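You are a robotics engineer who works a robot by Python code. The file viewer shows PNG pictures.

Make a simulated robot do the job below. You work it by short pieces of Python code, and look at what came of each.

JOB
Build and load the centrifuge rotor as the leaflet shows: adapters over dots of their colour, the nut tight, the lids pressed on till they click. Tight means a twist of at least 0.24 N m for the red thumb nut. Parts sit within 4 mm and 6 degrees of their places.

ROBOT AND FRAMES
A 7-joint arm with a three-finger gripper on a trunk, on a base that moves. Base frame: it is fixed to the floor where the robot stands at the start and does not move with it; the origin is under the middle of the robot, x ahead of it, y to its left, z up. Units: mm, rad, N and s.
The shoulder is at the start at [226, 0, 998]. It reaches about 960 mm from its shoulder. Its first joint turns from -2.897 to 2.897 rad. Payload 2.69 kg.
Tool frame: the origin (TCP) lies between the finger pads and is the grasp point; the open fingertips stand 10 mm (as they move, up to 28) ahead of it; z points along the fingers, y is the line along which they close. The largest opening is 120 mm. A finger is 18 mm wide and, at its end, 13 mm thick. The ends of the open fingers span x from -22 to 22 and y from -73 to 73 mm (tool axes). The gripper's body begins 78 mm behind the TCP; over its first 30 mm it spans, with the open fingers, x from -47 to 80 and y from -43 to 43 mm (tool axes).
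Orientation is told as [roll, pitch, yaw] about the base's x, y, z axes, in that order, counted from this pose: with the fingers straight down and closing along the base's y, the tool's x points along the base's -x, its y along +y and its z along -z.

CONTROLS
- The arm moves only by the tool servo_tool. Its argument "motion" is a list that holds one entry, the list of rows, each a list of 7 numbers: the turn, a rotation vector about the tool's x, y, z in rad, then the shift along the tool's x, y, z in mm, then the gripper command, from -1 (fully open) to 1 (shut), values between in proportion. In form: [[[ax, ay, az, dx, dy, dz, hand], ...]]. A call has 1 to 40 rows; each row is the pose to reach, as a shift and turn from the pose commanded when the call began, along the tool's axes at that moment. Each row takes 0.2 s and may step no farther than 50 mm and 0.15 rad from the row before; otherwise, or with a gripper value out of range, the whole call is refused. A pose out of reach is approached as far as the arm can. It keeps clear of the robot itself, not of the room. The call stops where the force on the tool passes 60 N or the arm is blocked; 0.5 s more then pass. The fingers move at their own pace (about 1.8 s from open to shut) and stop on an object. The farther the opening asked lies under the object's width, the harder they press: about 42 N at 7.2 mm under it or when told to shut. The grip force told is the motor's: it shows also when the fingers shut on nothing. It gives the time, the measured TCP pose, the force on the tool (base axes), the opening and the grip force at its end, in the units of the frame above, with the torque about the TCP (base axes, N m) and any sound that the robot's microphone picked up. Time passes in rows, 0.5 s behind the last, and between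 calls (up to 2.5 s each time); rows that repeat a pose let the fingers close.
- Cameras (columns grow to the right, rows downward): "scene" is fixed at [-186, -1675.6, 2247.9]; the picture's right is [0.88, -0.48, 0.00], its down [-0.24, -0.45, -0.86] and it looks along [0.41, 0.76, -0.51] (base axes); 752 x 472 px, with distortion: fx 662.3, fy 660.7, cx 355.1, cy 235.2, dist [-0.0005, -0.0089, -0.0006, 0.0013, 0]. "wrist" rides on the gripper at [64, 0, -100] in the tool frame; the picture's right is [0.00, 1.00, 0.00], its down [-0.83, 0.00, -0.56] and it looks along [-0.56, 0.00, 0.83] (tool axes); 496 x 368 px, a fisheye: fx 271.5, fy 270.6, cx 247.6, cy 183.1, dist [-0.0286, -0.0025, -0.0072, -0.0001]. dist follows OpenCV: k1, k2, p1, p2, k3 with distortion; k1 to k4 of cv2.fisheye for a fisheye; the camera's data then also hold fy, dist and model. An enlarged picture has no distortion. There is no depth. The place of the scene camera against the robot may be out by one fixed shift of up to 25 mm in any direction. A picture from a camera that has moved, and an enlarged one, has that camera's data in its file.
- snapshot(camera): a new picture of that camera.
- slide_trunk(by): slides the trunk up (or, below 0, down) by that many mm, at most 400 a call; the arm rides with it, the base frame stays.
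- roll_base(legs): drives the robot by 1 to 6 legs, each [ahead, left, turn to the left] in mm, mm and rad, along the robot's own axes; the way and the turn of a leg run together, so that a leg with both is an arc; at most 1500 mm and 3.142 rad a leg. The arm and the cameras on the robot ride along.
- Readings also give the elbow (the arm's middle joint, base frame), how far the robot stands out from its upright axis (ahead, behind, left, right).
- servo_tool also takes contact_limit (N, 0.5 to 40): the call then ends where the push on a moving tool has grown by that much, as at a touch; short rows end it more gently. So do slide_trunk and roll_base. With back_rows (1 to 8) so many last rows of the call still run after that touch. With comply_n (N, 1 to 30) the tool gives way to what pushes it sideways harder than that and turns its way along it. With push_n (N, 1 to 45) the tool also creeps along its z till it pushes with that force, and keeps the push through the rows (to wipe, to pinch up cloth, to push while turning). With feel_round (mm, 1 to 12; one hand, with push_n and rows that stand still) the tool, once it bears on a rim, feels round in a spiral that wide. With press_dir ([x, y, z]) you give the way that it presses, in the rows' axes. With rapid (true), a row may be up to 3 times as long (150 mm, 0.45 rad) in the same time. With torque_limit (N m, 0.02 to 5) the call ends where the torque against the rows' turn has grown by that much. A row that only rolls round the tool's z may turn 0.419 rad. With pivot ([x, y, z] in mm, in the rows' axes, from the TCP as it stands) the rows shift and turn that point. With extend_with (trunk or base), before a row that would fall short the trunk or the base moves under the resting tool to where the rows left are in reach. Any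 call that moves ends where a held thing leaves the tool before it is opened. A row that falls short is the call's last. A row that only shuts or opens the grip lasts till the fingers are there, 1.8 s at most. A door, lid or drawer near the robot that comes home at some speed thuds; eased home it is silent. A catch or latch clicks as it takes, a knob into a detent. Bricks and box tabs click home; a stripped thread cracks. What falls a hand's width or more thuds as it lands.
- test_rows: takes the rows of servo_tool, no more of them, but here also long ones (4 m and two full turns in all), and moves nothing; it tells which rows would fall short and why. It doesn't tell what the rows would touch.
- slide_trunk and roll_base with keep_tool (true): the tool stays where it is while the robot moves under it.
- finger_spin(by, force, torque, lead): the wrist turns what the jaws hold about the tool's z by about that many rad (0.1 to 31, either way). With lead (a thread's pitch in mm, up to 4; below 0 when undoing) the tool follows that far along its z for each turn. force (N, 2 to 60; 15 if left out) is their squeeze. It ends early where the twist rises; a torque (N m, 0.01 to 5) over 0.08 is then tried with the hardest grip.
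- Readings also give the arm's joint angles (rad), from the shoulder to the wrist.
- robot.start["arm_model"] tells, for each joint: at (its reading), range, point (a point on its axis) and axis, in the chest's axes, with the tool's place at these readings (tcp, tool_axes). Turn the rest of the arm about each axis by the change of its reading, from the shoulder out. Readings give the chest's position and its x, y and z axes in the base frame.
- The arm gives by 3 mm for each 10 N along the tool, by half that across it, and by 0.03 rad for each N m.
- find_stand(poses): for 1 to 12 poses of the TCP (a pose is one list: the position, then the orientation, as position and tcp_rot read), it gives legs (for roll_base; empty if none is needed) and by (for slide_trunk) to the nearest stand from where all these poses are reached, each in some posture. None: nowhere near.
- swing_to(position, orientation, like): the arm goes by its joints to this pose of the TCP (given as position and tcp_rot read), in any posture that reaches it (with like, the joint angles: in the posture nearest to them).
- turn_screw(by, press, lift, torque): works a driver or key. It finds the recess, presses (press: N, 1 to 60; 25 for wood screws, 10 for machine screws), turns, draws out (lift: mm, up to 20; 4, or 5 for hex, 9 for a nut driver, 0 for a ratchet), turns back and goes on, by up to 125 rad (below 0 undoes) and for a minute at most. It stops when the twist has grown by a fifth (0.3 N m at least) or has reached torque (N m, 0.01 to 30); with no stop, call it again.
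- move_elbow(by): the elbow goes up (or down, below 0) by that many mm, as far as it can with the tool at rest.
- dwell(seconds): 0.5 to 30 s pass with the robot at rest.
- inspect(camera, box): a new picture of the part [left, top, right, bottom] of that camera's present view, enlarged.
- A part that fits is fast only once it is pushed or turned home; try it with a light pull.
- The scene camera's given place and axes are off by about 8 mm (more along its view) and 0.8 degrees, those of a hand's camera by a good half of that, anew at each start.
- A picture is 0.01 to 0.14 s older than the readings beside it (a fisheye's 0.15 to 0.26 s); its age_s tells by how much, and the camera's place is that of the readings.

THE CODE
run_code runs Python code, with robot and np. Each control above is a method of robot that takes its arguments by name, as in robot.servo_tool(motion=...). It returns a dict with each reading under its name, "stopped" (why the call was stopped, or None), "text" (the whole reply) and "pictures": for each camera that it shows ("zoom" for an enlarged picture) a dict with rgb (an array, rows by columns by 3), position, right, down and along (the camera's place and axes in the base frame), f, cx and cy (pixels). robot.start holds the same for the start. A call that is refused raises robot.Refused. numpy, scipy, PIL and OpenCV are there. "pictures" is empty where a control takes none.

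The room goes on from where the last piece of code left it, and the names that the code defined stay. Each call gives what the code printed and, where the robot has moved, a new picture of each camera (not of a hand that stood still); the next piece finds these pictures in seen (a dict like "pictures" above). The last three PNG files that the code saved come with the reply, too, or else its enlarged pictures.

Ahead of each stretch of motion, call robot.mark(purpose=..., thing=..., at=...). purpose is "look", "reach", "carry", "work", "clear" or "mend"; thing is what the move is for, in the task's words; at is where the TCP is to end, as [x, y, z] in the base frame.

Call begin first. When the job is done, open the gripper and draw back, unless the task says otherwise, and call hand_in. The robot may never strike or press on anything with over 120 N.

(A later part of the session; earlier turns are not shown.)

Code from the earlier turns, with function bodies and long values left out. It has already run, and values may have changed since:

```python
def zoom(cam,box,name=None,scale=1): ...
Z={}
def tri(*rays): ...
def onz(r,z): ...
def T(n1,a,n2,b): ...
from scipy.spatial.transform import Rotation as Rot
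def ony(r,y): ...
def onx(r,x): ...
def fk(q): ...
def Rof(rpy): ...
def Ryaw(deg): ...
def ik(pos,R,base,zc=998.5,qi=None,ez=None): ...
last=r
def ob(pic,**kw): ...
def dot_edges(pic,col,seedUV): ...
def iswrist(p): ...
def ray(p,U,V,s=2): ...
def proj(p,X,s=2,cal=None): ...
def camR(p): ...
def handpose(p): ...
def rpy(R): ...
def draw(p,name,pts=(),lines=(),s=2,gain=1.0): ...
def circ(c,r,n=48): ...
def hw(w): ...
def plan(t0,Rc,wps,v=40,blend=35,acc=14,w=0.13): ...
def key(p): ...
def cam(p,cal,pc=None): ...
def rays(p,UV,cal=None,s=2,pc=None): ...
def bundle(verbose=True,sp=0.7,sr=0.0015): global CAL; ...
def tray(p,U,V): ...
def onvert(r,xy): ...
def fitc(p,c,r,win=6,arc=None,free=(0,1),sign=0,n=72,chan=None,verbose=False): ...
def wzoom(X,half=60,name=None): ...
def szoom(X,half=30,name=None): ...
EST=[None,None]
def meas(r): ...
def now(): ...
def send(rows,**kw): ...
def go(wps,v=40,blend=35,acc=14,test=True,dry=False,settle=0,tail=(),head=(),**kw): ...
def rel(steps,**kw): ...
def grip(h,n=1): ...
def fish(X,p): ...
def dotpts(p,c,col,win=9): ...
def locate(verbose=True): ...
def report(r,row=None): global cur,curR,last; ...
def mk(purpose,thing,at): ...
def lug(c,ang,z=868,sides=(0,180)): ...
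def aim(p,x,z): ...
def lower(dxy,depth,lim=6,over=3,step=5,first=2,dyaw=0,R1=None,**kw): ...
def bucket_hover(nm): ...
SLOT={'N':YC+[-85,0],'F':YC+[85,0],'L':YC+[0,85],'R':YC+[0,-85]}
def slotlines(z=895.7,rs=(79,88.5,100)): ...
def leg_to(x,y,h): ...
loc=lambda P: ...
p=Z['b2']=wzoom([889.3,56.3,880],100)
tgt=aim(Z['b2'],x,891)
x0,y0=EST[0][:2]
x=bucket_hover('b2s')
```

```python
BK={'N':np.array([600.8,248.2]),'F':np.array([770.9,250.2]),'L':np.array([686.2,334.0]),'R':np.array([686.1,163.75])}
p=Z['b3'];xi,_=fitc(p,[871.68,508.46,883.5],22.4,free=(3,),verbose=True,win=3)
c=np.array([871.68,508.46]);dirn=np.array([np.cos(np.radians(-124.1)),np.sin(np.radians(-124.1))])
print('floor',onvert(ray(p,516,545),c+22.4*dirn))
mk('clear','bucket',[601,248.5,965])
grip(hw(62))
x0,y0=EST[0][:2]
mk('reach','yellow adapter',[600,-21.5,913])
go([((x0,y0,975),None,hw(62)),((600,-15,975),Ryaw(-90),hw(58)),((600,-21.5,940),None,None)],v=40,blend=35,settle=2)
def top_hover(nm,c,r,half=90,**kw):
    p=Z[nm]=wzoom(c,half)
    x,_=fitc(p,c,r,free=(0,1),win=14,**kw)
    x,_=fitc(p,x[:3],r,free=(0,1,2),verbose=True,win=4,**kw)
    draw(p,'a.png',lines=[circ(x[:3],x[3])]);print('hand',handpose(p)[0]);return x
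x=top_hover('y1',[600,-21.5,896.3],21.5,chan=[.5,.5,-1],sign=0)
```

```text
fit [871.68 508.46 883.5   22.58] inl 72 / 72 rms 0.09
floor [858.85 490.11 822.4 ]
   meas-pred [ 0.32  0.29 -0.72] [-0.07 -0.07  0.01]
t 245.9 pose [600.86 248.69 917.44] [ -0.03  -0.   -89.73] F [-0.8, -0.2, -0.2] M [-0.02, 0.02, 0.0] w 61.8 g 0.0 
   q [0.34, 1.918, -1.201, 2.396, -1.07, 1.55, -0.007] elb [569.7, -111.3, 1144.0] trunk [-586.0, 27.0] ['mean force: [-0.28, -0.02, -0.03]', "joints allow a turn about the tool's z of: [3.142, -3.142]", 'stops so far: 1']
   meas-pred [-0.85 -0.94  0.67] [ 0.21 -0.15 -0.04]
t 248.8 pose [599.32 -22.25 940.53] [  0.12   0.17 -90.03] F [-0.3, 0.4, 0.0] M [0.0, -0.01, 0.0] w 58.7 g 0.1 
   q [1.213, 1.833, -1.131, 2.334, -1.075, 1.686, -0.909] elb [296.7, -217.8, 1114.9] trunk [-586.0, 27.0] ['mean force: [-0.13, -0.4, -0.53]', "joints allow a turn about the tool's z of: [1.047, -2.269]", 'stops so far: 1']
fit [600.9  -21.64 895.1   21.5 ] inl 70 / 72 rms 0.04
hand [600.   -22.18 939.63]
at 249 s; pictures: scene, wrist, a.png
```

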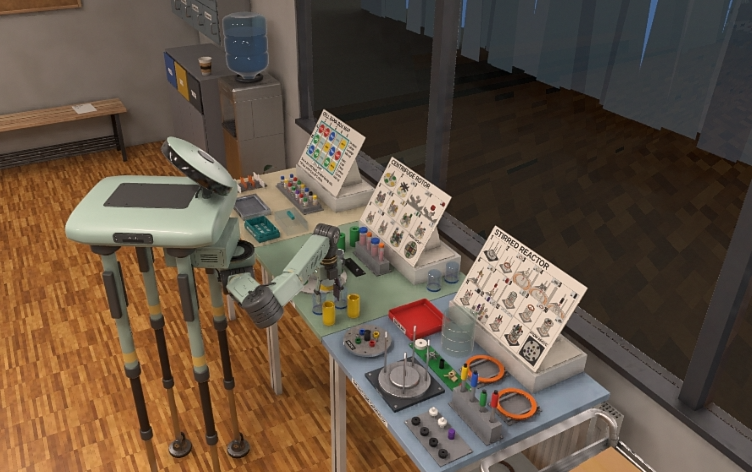

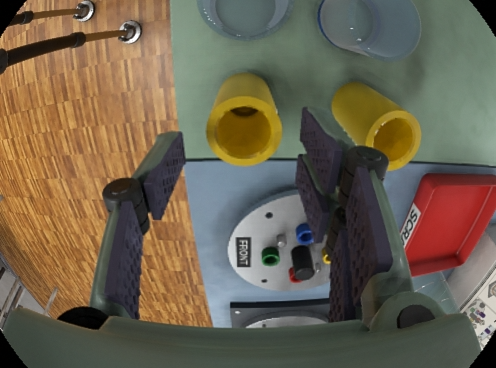

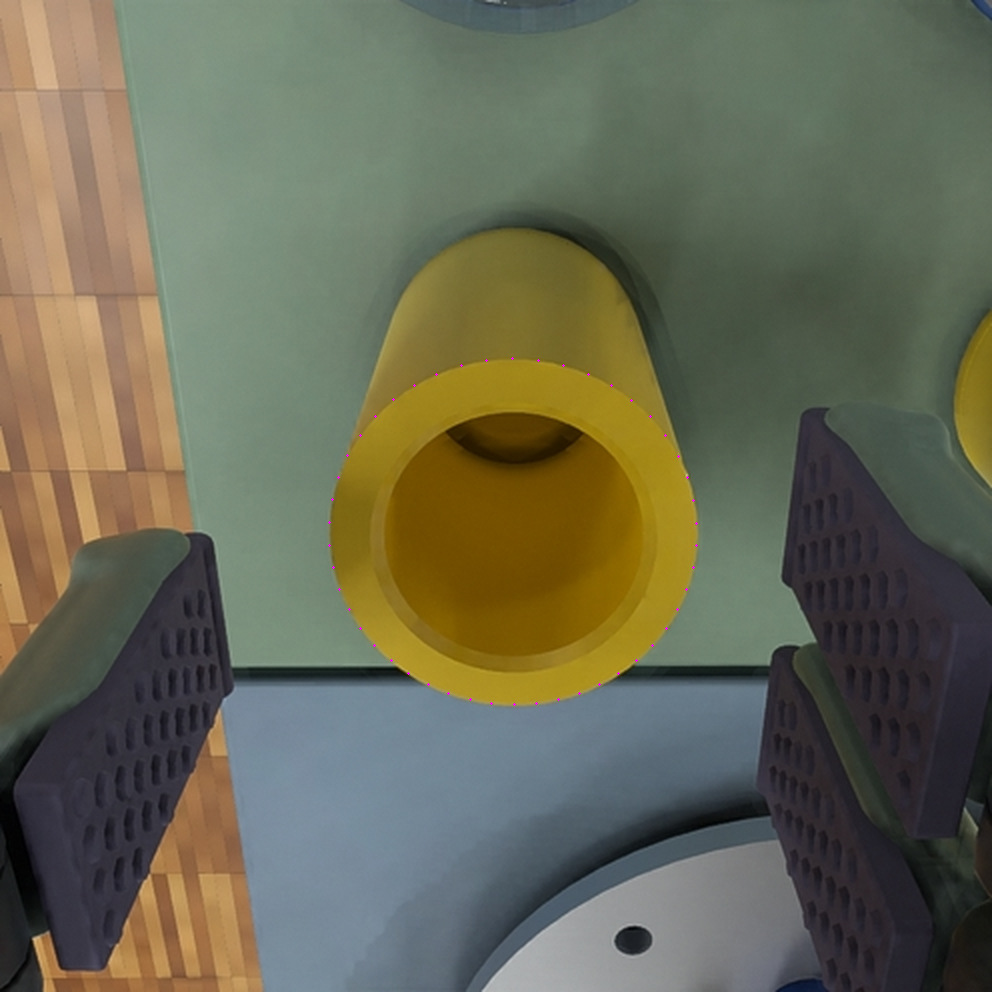

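```python
def pick(nm,x,dz,thing,w_open,h_close,wexp,yaw=-90):
    """dz: TCP height above the fitted top"""
    th,_=handpose(Z[nm]);d=np.array(x[:3])-th;d[:2]*=0.8 if np.linalg.norm(d[:2])<3 else 1
    tgt=EST[0]+d+[0,0,dz];print('grip at',tgt)
    mk('reach',thing,tgt)
    go([(tgt,Ryaw(yaw),hw(w_open))],v=15,acc=6,settle=1,tail=[h_close])
    assert abs(last['width']-wexp)<3,last['width']
pick('y1',x,16.5,'yellow adapter',53,hw(37),42)
mk('carry','yellow adapter',[*BK['R'],943])
x0,y0=EST[0][:2]
go([((x0,y0,1010),None,None),((*BK['R'],1035),Ryaw(-90),None),((*BK['R'],1010),None,None)],v=40,blend=40,settle=2)
def adapter_hover(nm,b,chan,L=76.8):
    t,R=locate();print(t,rpy(R));EST[:]=t,R
    p=Z[nm]=zoom('wrist',[160,30,330,200])
    x,_=fitc(p,[t[0],t[1],t[2]-16.5],21.5,free=(0,1,2),verbose=True,win=10,chan=chan)
    a0=rpy(R)[2]+180
    xb,_=fitc(p,[x[0],x[1],x[2]-L+2],21.5,free=(0,1),verbose=True,win=4,arc=[(a0-60,a0+60)],chan=chan,n=120)
    xr,_=fitc(p,[*BK[b],911.2],26,free=(0,1),verbose=True,win=4,arc=[(a0-75,a0+75)],n=120)
    draw(p,'a.png',lines=[circ(x[:3],x[3]),circ(xb[:3],xb[3]),circ(xr[:3],xr[3])],gain=1.2)
    return x,xb,xr
x,xb,xr=adapter_hover('y1h','R',[.5,.5,-1])
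```

```text
grip at [600.04 -21.82 912.5 ]
   meas-pred [-0.37  0.81 -1.49] [ 0.17 -0.06  0.04]
t 251.1 pose [599.75 -21.17 911.31] [  0.05   0.13 -89.97] F [-0.6, -0.6, -0.1] M [0.0, 0.0, 0.01] w 42.5 g 24.5 
   q [1.211, 1.801, -1.203, 2.372, -1.145, 1.648, -0.899] elb [296.6, -221.4, 1104.2] trunk [-586.0, 27.0] ['mean force: [-0.2, 0.13, 0.09]', "joints allow a turn about the tool's z of: [1.222, -2.094]", 'stops so far: 1']
   meas-pred [-0.65  0.03  1.99] [-0.07  0.25 -0.02]
t 253.8 pose [ 685.58  163.78 1011.59] [ -0.2   -0.05 -90.01] F [0.4, -0.9, -0.9] M [0.03, -0.02, 0.01] w 42.5 g 24.1 
   q [0.525, 1.97, -1.101, 2.07, -0.986, 1.754, -0.422] elb [515.2, -143.9, 1160.2] trunk [-586.0, 27.0] ['mean force: [-0.08, 0.52, -0.61]', "joints allow a turn about the tool's z of: [3.491, -2.618]", 'stops so far: 1']
locate [('dN', 9), ('dF', 11), ('dR', 45)] [ 0.09 -0.91 -0.24] [-0.63 -0.12 -0.  ] rms 0.08
[ 685.51  163.4  1012.28] [ -0.26  -0.11 -90.02]
fit [685.38 164.18 997.75  21.5 ] inl 72 / 72 rms 0.06
fit [684.82 163.96 922.95  21.5 ] inl 37 / 39 rms 0.07
fit [685.97 163.23 911.2   26.  ] inl 40 / 50 rms 0.09
at 254 s; pictures: scene, wrist, a.png
```

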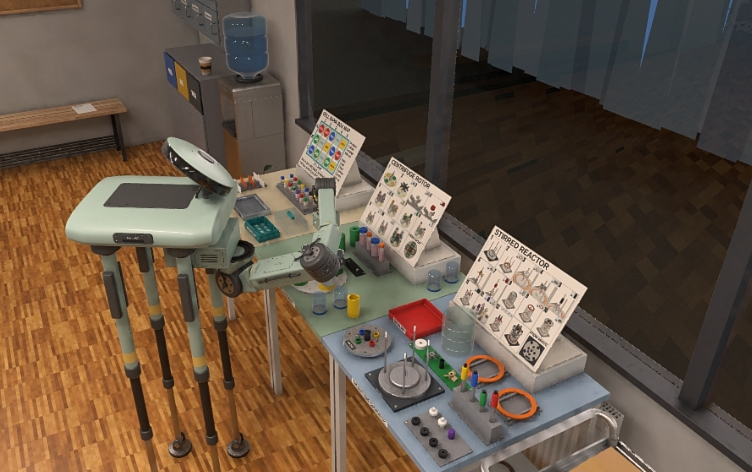

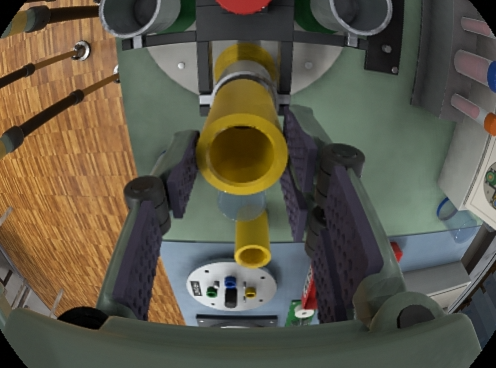

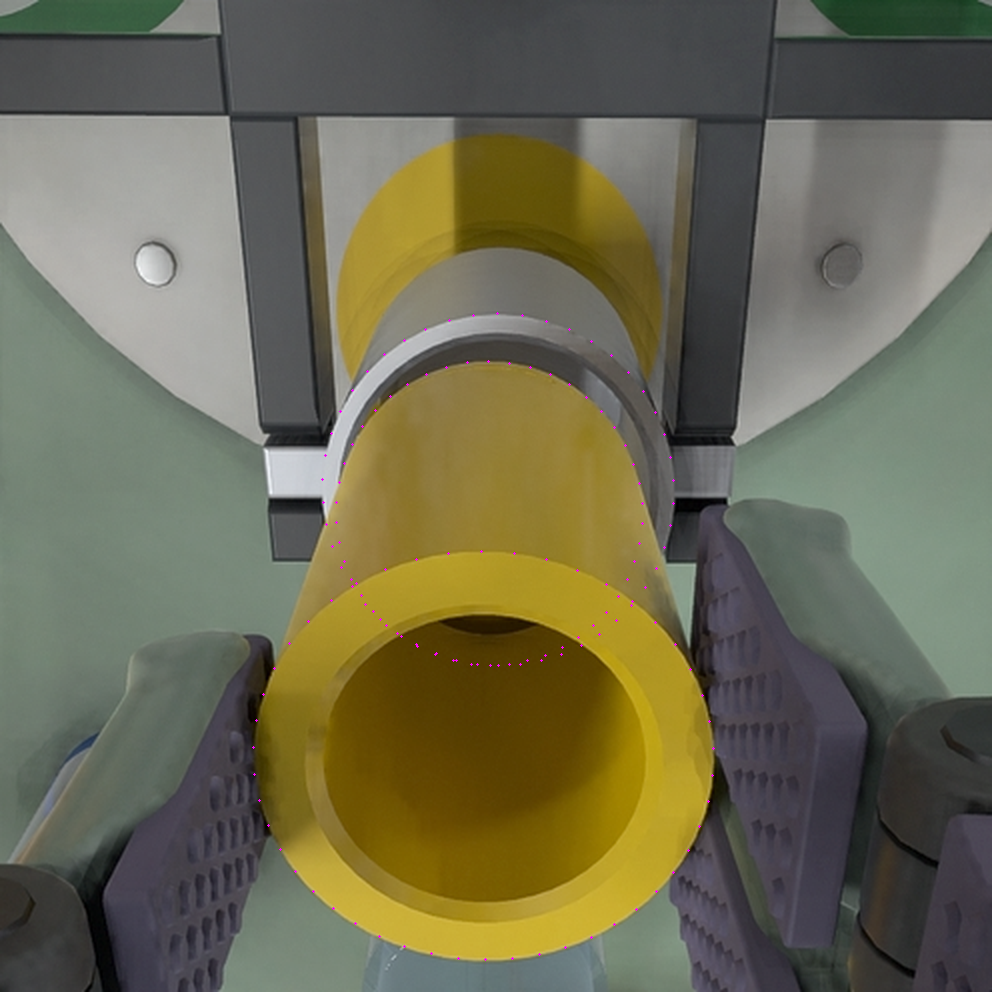

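```python
def align(top,bot,target,k=0.8,ktilt=0.6):
    t,R=now();top=np.array(top[:3]);bot=np.array(bot[:3])
    ax=(top-bot)/np.linalg.norm(top-bot);rv=np.cross(ax,[0,0,1])*ktilt;Rr=Rot.from_rotvec(rv).as_matrix()
    b2=t+Rr@(bot-t);d=k*(np.array(target[:2])-bot[:2])-(b2-bot)[:2]
    print('tilt deg',np.degrees(np.linalg.norm(rv)/ktilt).round(2),'shift',d);return d,Rr@R
d,R1=align(x,xb,xr)
mk('carry','yellow adapter',[*BK['R'],940])
lower(d,x[2]-925.9,lim=5,R1=R1,first=3)
Z['sy1']=szoom([*BK['R'],915],28,'b.png')
p=Z['y1s']=zoom('wrist',[160,30,330,200],'a.png',2)
```

```text
tilt deg 0.46 shift [ 0.52 -0.75]
t 257.5 pose [686.97 162.47 942.5 ] [ -0.09  -0.07 -89.99] F [0.9, 0.1, 0.7] M [-0.01, -0.02, 0.01] w 42.1 g 24.5 
   q [0.531, 1.894, -1.23, 2.18, -1.11, 1.651, -0.396] elb [521.5, -152.9, 1132.9] trunk [-585.0, 28.0] ["joints allow a turn about the tool's z of: [3.491, -2.618]", 'stops so far: 1', "stopped in row 16: the force on the tool changed by as much as was asked; the commanded pose now lies on the row's line, as far along as the tool got"]
went down 69.7826052770971 of 71.84537612425459
at 258 s; pictures: scene, wrist, b.png, a.png
```

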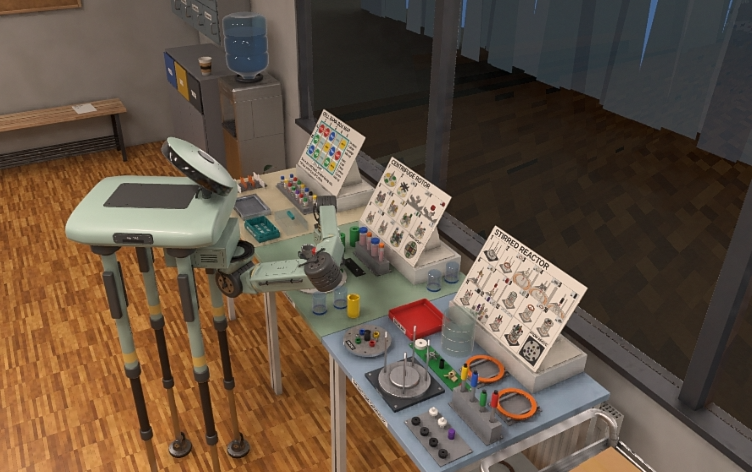

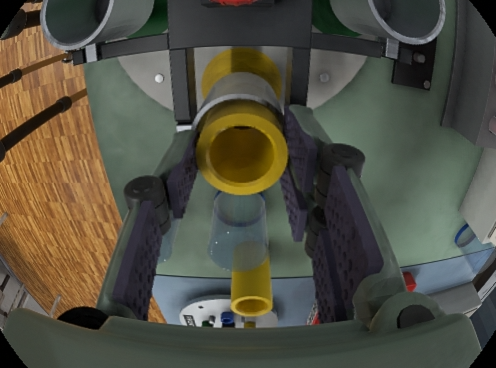

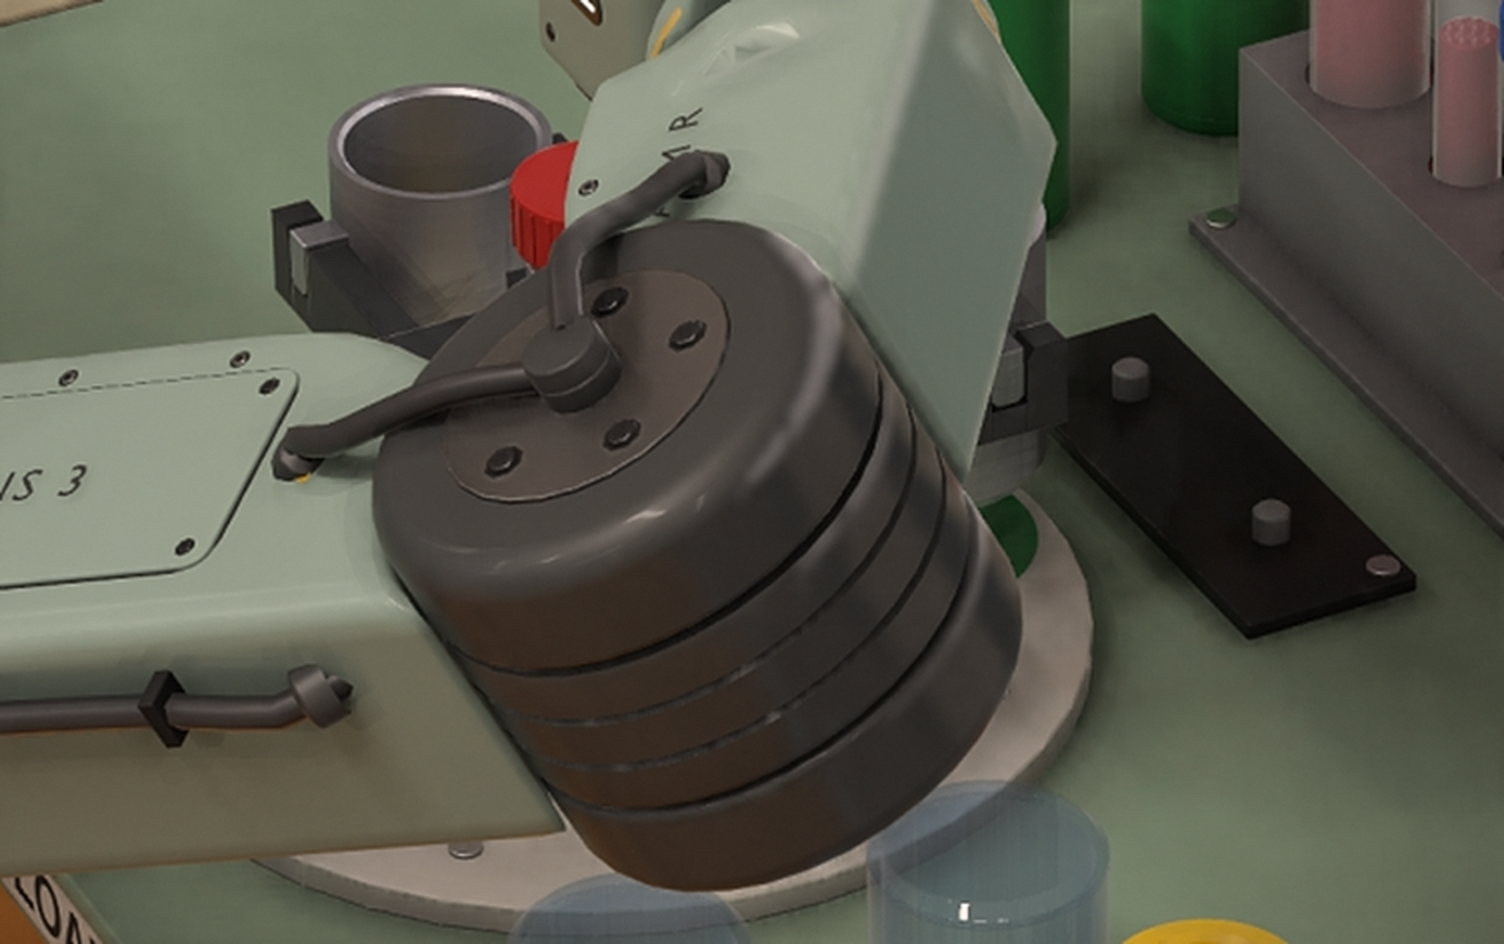

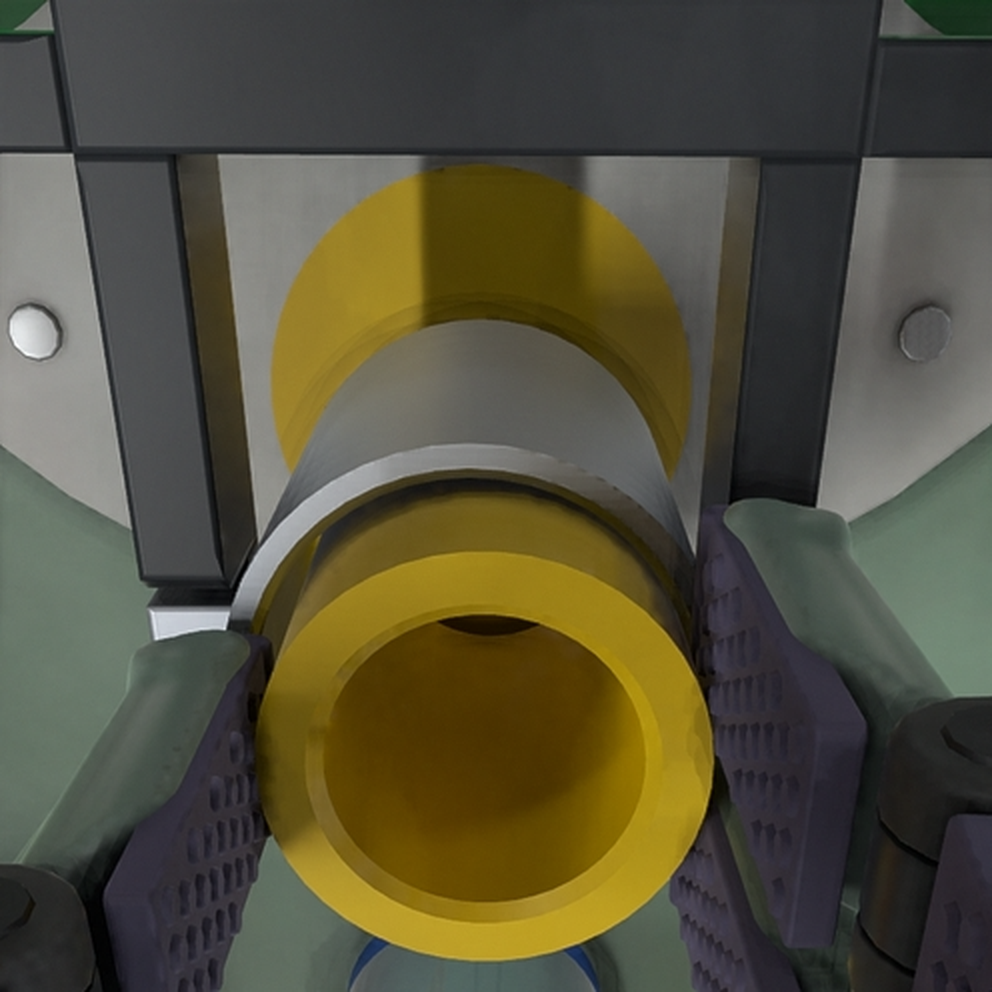

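```python
def release(thing,w,up):
    x0,y0=EST[0][:2];mk('clear',thing,[x0,y0,up]);grip(hw(w));return EST[0][:2]
x0,y0=release('yellow adapter',55,975)
mk('reach','yellow adapter',[695.5,-23,913])
go([((x0,y0,982),None,hw(58)),((695.5,-18,975),Ryaw(-90),None),((695.5,-23,940),None,None)],v=40,blend=30,settle=2)
x=top_hover('y2',[695.5,-23,896.3],21.5,chan=[.5,.5,-1])
Z['sy1']=szoom([*BK['R'],915],28,'b.png')
```

```text
meas-pred [-0.01 -0.   -0.05] [-0.  0. -0.]
t 258.3 pose [686.96 162.47 942.47] [ -0.09  -0.07 -89.99] F [0.4, -0.2, -0.2] M [0.01, -0.02, 0.02] w 55.5 g 0.0 
   q [0.531, 1.894, -1.23, 2.18, -1.11, 1.651, -0.396] elb [521.5, -152.9, 1132.9] trunk [-585.0, 28.0] ['mean force: [-0.19, 0.1, 0.09]', "joints allow a turn about the tool's z of: [3.491, -2.618]", 'stops so far: 1']
   meas-pred [ 0.28  0.52 -0.56] [-0.02 -0.27 -0.  ]
t 260.6 pose [695.73 -22.59 939.55] [  0.22  -0.01 -90.  ] F [-0.3, -0.4, -0.8] M [-0.02, -0.01, 0.02] w 58.2 g 0.0 
   q [0.946, 1.841, -1.258, 2.077, -1.183, 1.696, -0.92] elb [392.3, -212.5, 1113.5] trunk [-585.0, 28.0] ['mean force: [-0.48, -0.13, -0.04]', "joints allow a turn about the tool's z of: [4.014, -2.094]", 'stops so far: 1']
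fit [696.66 -22.44 896.55  21.5 ] inl 71 / 72 rms 0.04
hand [696.47 -21.86 940.08]
at 261 s; pictures: scene, wrist, a.png, b.png
```

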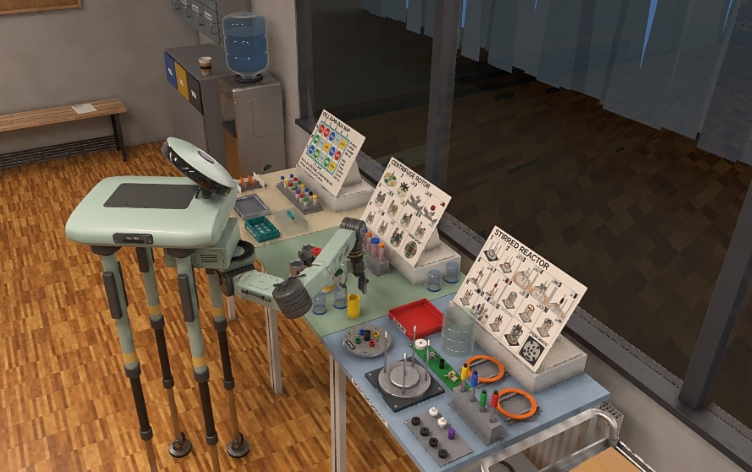

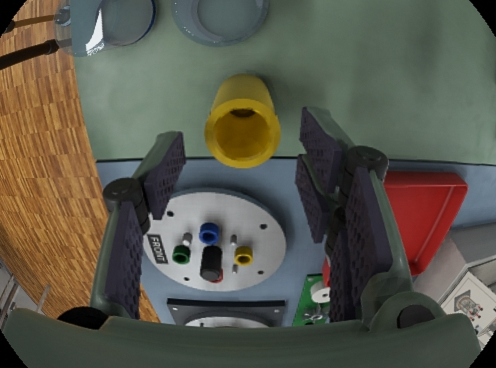

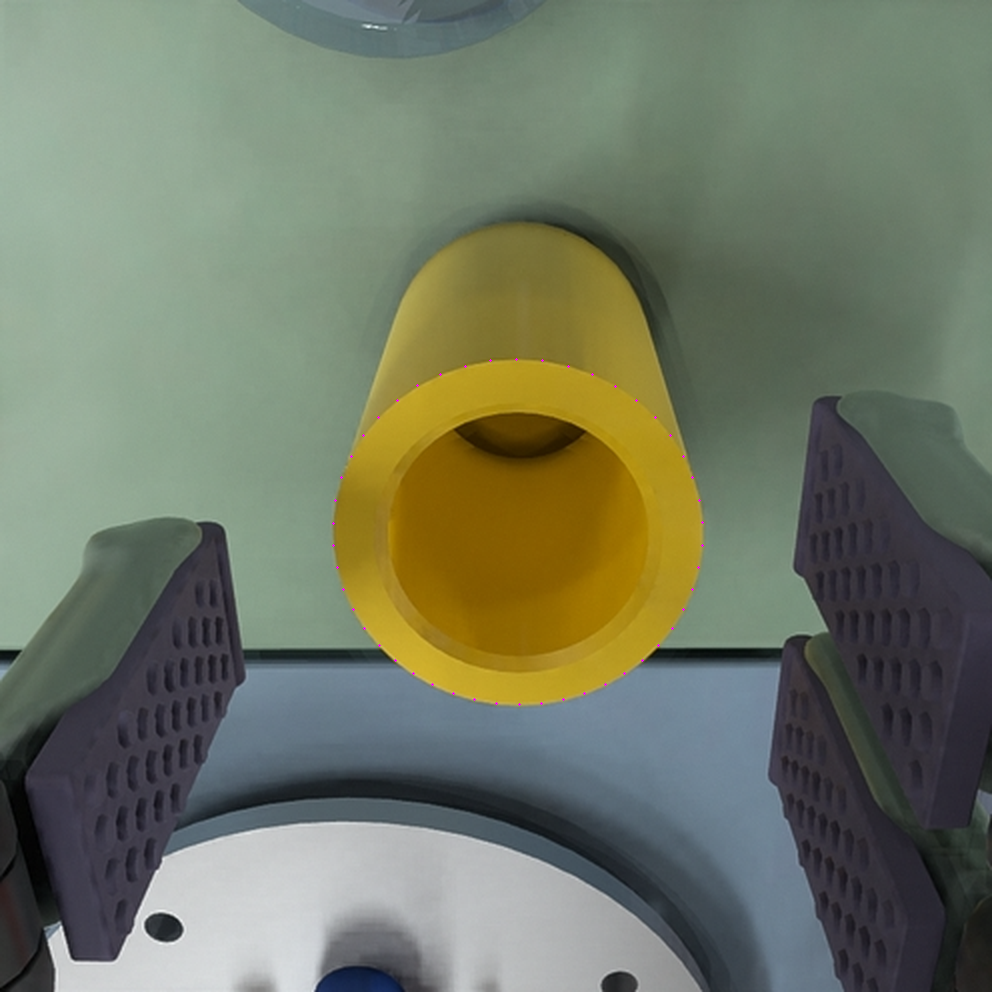

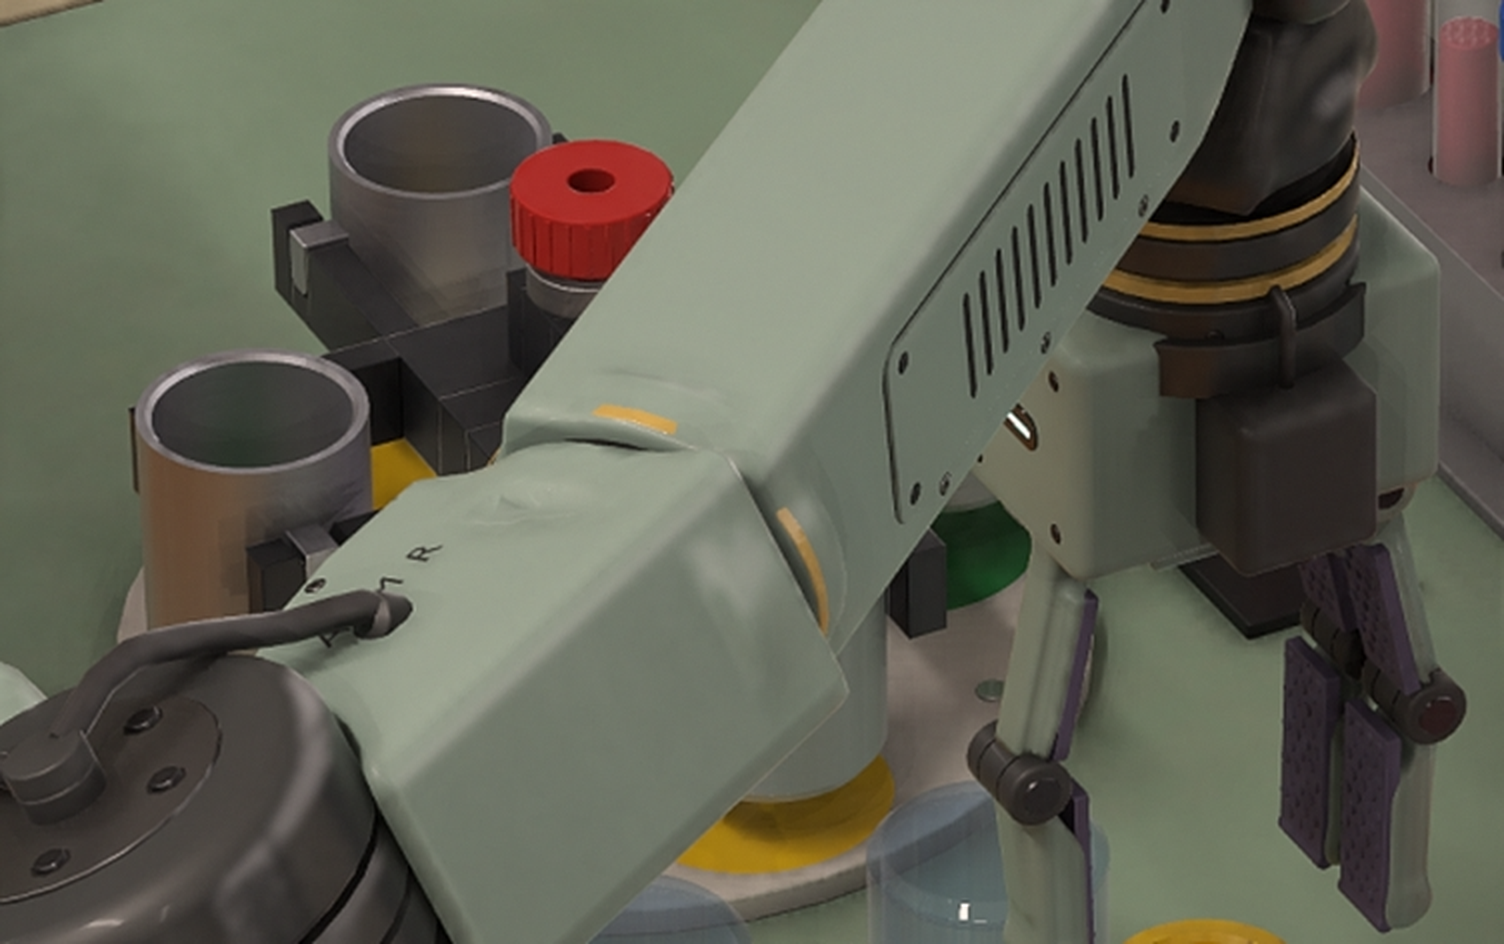

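```python
pick('y2',x,17,'yellow adapter',53,hw(37),42)
mk('carry','yellow adapter',[*BK['L'],943])
x0,y0=EST[0][:2]
go([((x0,y0,1005),None,None),((690,140,1060),None,None),((*BK['L'],1060),Ryaw(-90),None),((*BK['L'],1010),None,None)],v=40,blend=28,settle=2)
x,xb,xr=adapter_hover('y2h','L',[.5,.5,-1])
```

```text
grip at [695.88 -23.05 913.02]
   meas-pred [-0.36  0.99 -0.84] [ 0.2   0.12 -0.02]
t 263.0 pose [695.59 -22.25 912.34] [ -0.1    0.16 -90.02] F [-0.2, 0.2, -0.5] M [0.02, 0.0, -0.01] w 41.8 g 23.8 
   q [0.944, 1.812, -1.309, 2.103, -1.225, 1.665, -0.911] elb [394.8, -214.4, 1101.0] trunk [-585.0, 28.0] ['mean force: [0.25, -0.27, 0.38]', "joints allow a turn about the tool's z of: [4.014, -2.094]", 'stops so far: 1']
   meas-pred [0.76 0.76 0.19] [-0.2   0.05 -0.11]
t 266.5 pose [ 686.81  334.6  1010.15] [ -0.04  -0.16 -90.09] F [0.3, 0.3, 0.0] M [0.01, -0.01, 0.01] w 41.8 g 24.0 
   q [0.007, 2.009, -1.22, 1.908, -1.035, 1.728, -0.096] elb [621.7, -11.2, 1171.7] trunk [-585.0, 28.0] ['mean force: [0.26, 0.5, -0.96]', "joints allow a turn about the tool's z of: [3.142, -2.967]", 'stops so far: 1']
locate [('dN', 11), ('dL', 28)] [-0.64 -0.85 -0.5 ] [-0.9   0.9  -0.26] rms 0.44
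[ 686.68  333.67 1009.94] [ -0.09  -0.22 -90.11]
fit [686.65 332.34 993.61  21.5 ] inl 65 / 72 rms 0.04
fit [686.62 331.94 918.81  21.5 ] inl 40 / 40 rms 0.06
fit [685.89 333.73 911.2   26.  ] inl 38 / 50 rms 0.06
at 267 s; pictures: scene, wrist, a.png
```

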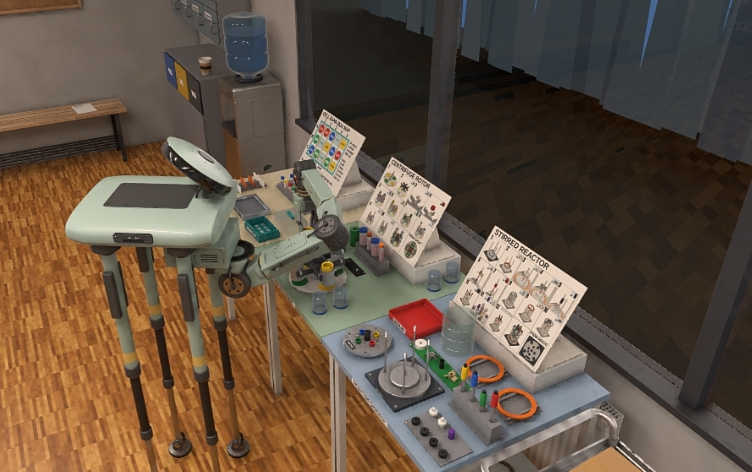

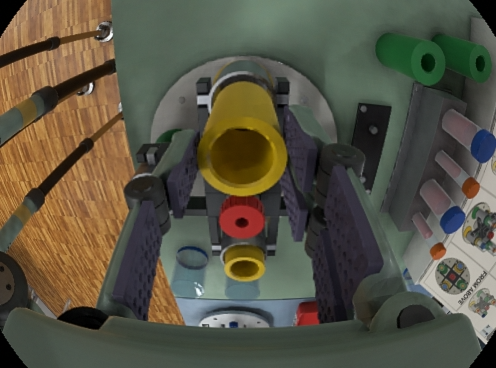

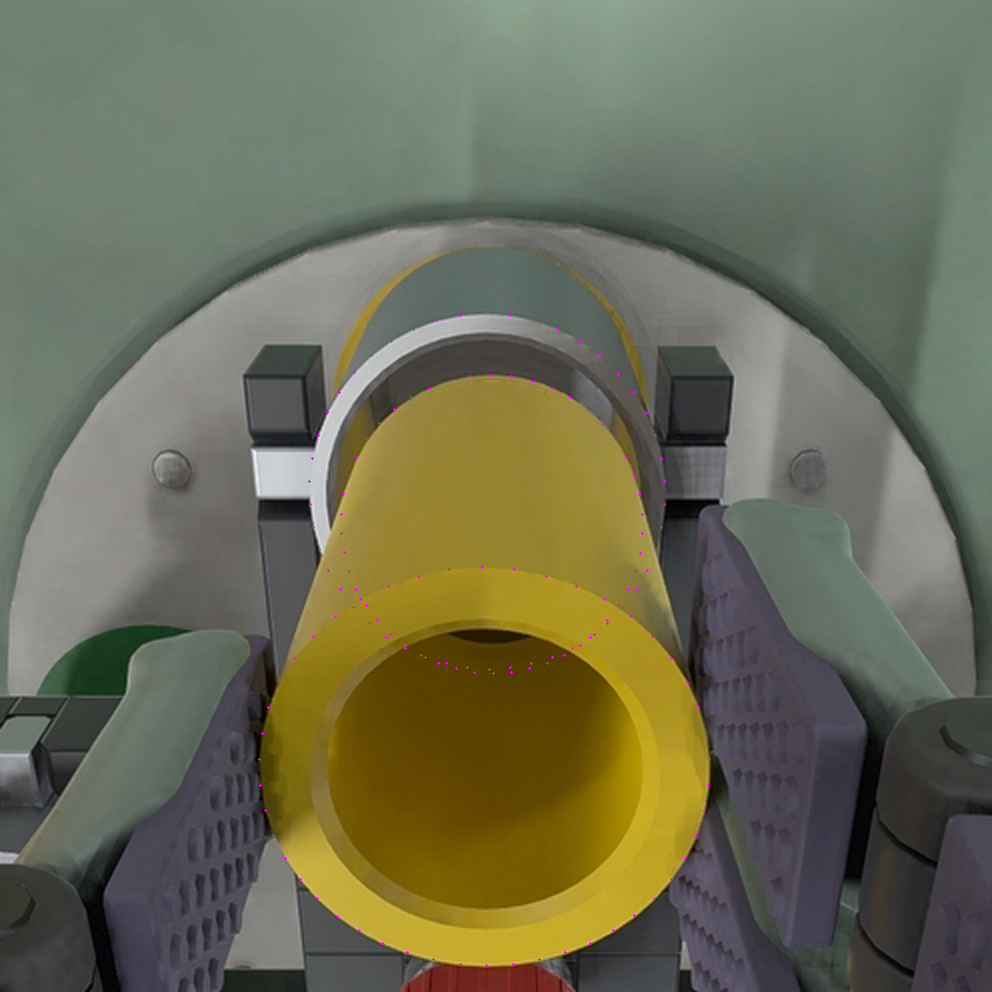

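```python
d,R1=align(x,xb,xr,k=0.85)
mk('carry','yellow adapter',[*BK['L'],943])
lower(d,x[2]-926.8,lim=5,R1=R1,first=2)
p=Z['y2s']=zoom('wrist',[160,30,330,200],'a.png',2)
Z['sy2']=szoom([*BK['R'],915],28)
xs,_=fitc(Z['sy2'],[686.3,163.3,927],21.5,free=(0,2),verbose=True,chan=[.5,.5,-1]);draw(Z['sy2'],'b.png',lines=[circ(xs[:3],21.5)])
```

```text
tilt deg 0.3 shift [-0.65  1.23]
t 270.5 pose [686.85 336.28 943.93] [  0.12   0.31 -90.11] F [-0.5, 0.4, 0.3] M [-0.01, 0.0, 0.01] w 41.8 g 23.9 
   q [0.016, 1.936, -1.323, 2.016, -1.138, 1.62, -0.061] elb [632.2, -23.4, 1148.2] trunk [-586.0, 27.0] ["joints allow a turn about the tool's z of: [3.142, -2.967]", 'stops so far: 1', "stopped in row 17: the force on the tool changed by as much as was asked; the commanded pose now lies on the row's line, as far along as the tool got"]
went down 66.00476050700445 of 66.81093772266331
fit [686.99 163.3  927.89  21.5 ] inl 49 / 72 rms 0.1
at 270 s; pictures: scene, wrist, a.png, b.png
```

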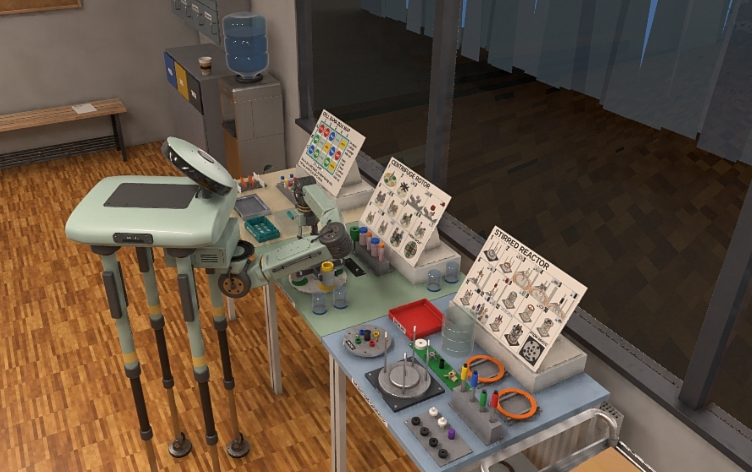

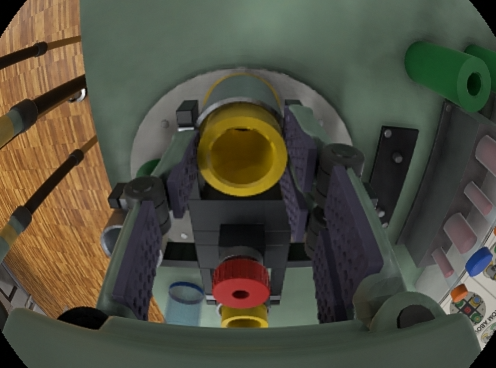

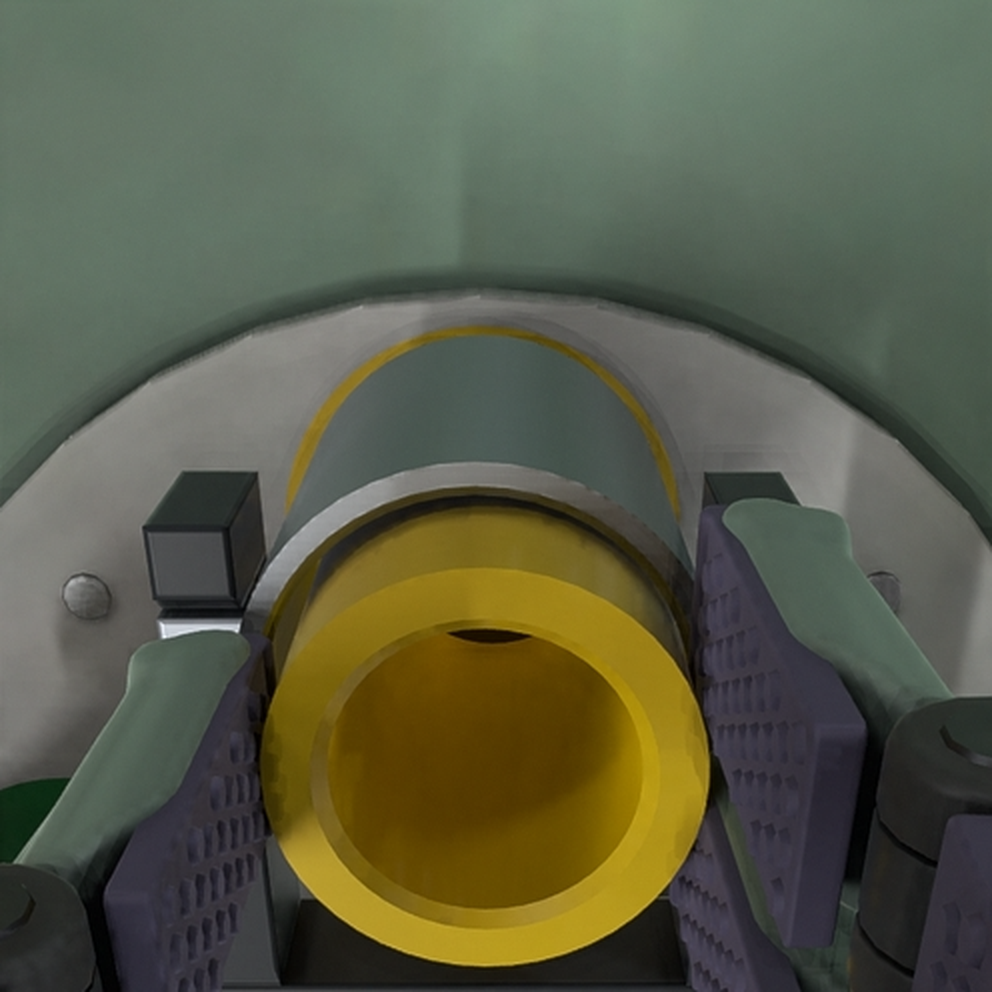

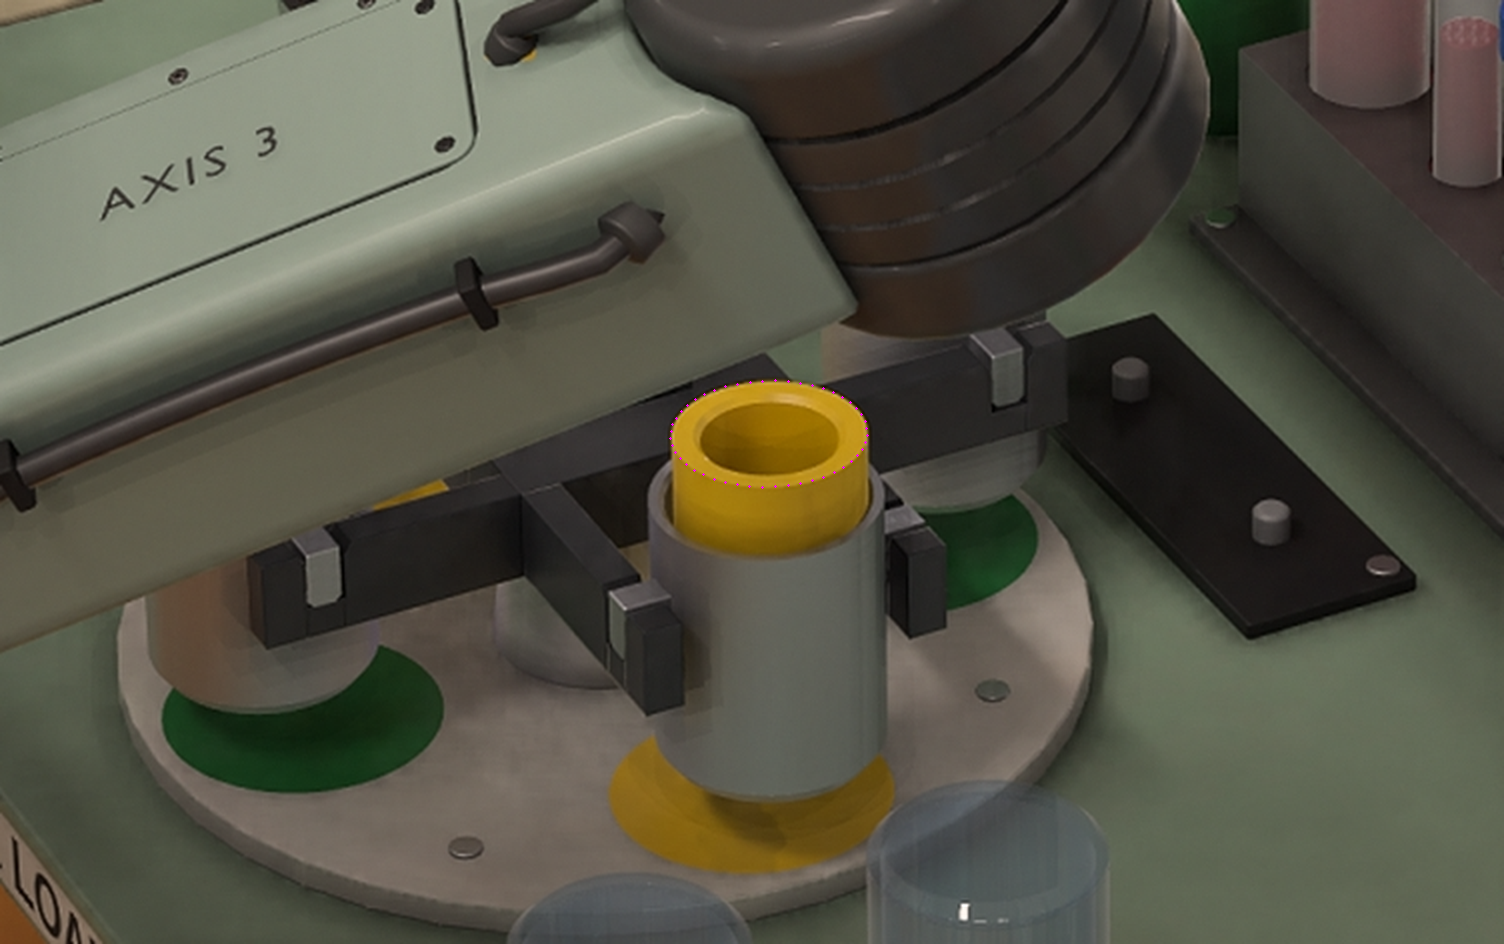

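```python
x0,y0=release('yellow adapter',55,975)
mk('reach','green adapter',[852,383,913])
go([((x0,y0,982),None,hw(56)),((848,382,975),Ryaw(-90),None),((852,383,940),None,None)],v=40,blend=30,settle=2)
GC=[-1,1,0]
x=top_hover('g1',[852,383,896.3],21.5)
```

```text
meas-pred [-0.01 -0.   -0.  ] [-0.  0. -0.]
t 271.2 pose [686.85 336.28 943.93] [  0.12   0.31 -90.11] F [0.1, -0.9, 0.2] M [0.01, -0.03, -0.01] w 55.2 g 0.0 
   q [0.016, 1.936, -1.323, 2.016, -1.138, 1.62, -0.061] elb [632.2, -23.4, 1148.2] trunk [-586.0, 27.0] ['mean force: [-0.24, -0.37, -0.07]', "joints allow a turn about the tool's z of: [3.142, -2.967]", 'stops so far: 1']
   meas-pred [-0.48 -2.48 -0.15] [-0.16 -0.09 -0.15]
t 273.5 pose [851.61 381.02 939.88] [  0.07  -0.13 -90.12] F [-0.1, -0.3, 0.0] M [0.0, 0.0, 0.0] w 55.2 g 0.0 
   q [-0.286, 1.885, -1.508, 1.374, -1.276, 1.691, -0.433] elb [669.8, 73.3, 1119.7] trunk [-586.0, 27.0] ['mean force: [-0.35, 0.0, -0.18]', "joints allow a turn about the tool's z of: [3.491, -2.443]", 'stops so far: 1']
fit [852.05 383.05 895.48  21.5 ] inl 58 / 72 rms 0.06
hand [852.74 380.45 939.8 ]
at 274 s; pictures: scene, wrist, a.png
```

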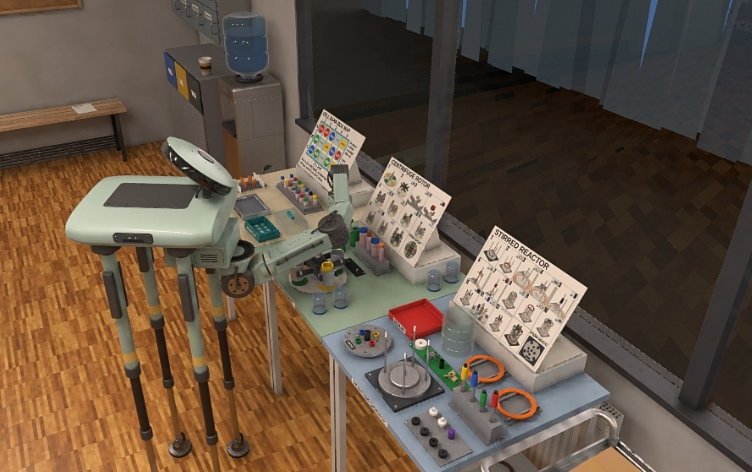

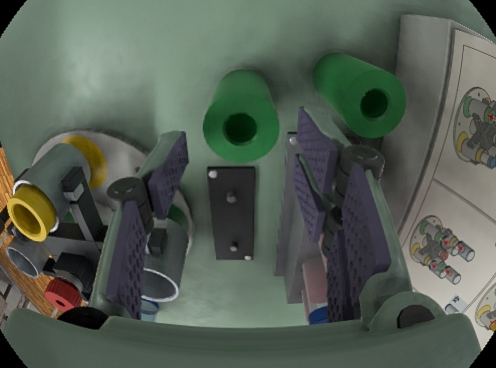

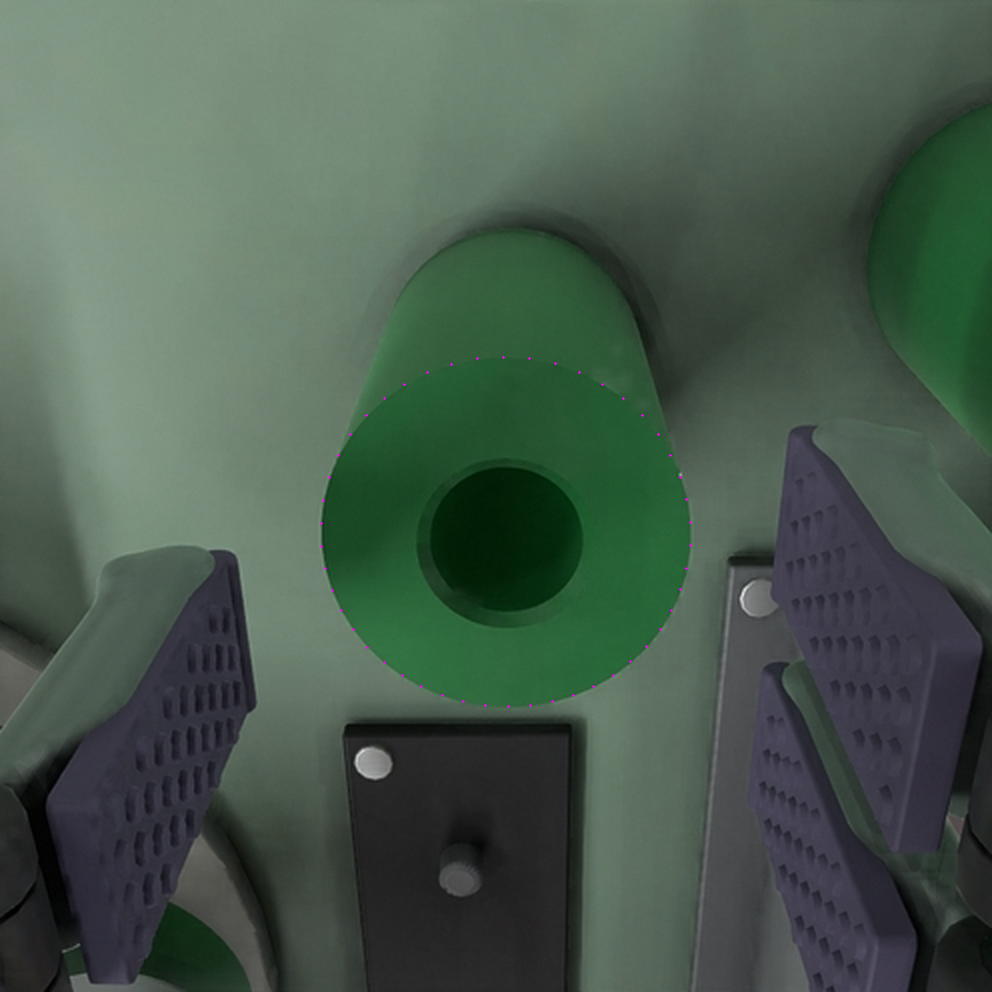

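```python
pick('g1',x,16.5,'green adapter',53,hw(37),42)
mk('carry','green adapter',[*BK['N'],943])
x0,y0=EST[0][:2]
go([((x0,y0,1005),None,None),((770,340,1058),None,None),((*BK['N'],1058),Ryaw(-90),None),((*BK['N'],1010),None,None)],v=40,blend=28,settle=2)
x,xb,xr=adapter_hover('g1h','N',None)
```

```text
grip at [851.07 383.1  912.07]
   meas-pred [1.36 0.34 1.19] [-0.2  -0.12 -0.1 ]
t 275.9 pose [852.15 383.37 913.01] [  0.1   -0.16 -90.08] F [-0.1, 0.2, -0.5] M [0.05, 0.04, -0.01] w 42.6 g 24.0 
   q [-0.283, 1.852, -1.536, 1.401, -1.302, 1.655, -0.417] elb [674.9, 70.2, 1110.5] trunk [-586.0, 27.0] ['mean force: [0.32, -0.16, 0.28]', "joints allow a turn about the tool's z of: [3.491, -2.618]", 'stops so far: 1']
   meas-pred [-1.18 -0.08  0.48] [-0.1   0.11 -0.03]
t 279.2 pose [ 599.86  248.13 1010.39] [ -0.09  -0.08 -90.02] F [0.6, 0.1, -1.0] M [0.03, 0.01, 0.02] w 42.6 g 24.2 
   q [0.332, 1.974, -0.986, 2.241, -0.887, 1.728, -0.031] elb [558.1, -102.0, 1167.8] trunk [-586.0, 27.0] ['mean force: [0.03, 0.45, -0.94]', "joints allow a turn about the tool's z of: [3.142, -3.142]", 'stops so far: 1']
locate [('dN', 16), ('dL', 29)] [-0.94 -0.72  0.22] [-0.79  1.24 -2.94] rms 0.06
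[ 599.49  247.43 1010.74] [ -0.11  -0.2  -90.16]
fit [599.44 248.79 994.73  21.5 ] inl 67 / 72 rms 0.07
fit [599.06 249.14 919.93  21.5 ] inl 39 / 40 rms 0.05
fit [600.38 248.54 911.2   26.  ] inl 46 / 50 rms 0.06
at 279 s; pictures: scene, wrist, a.png
```

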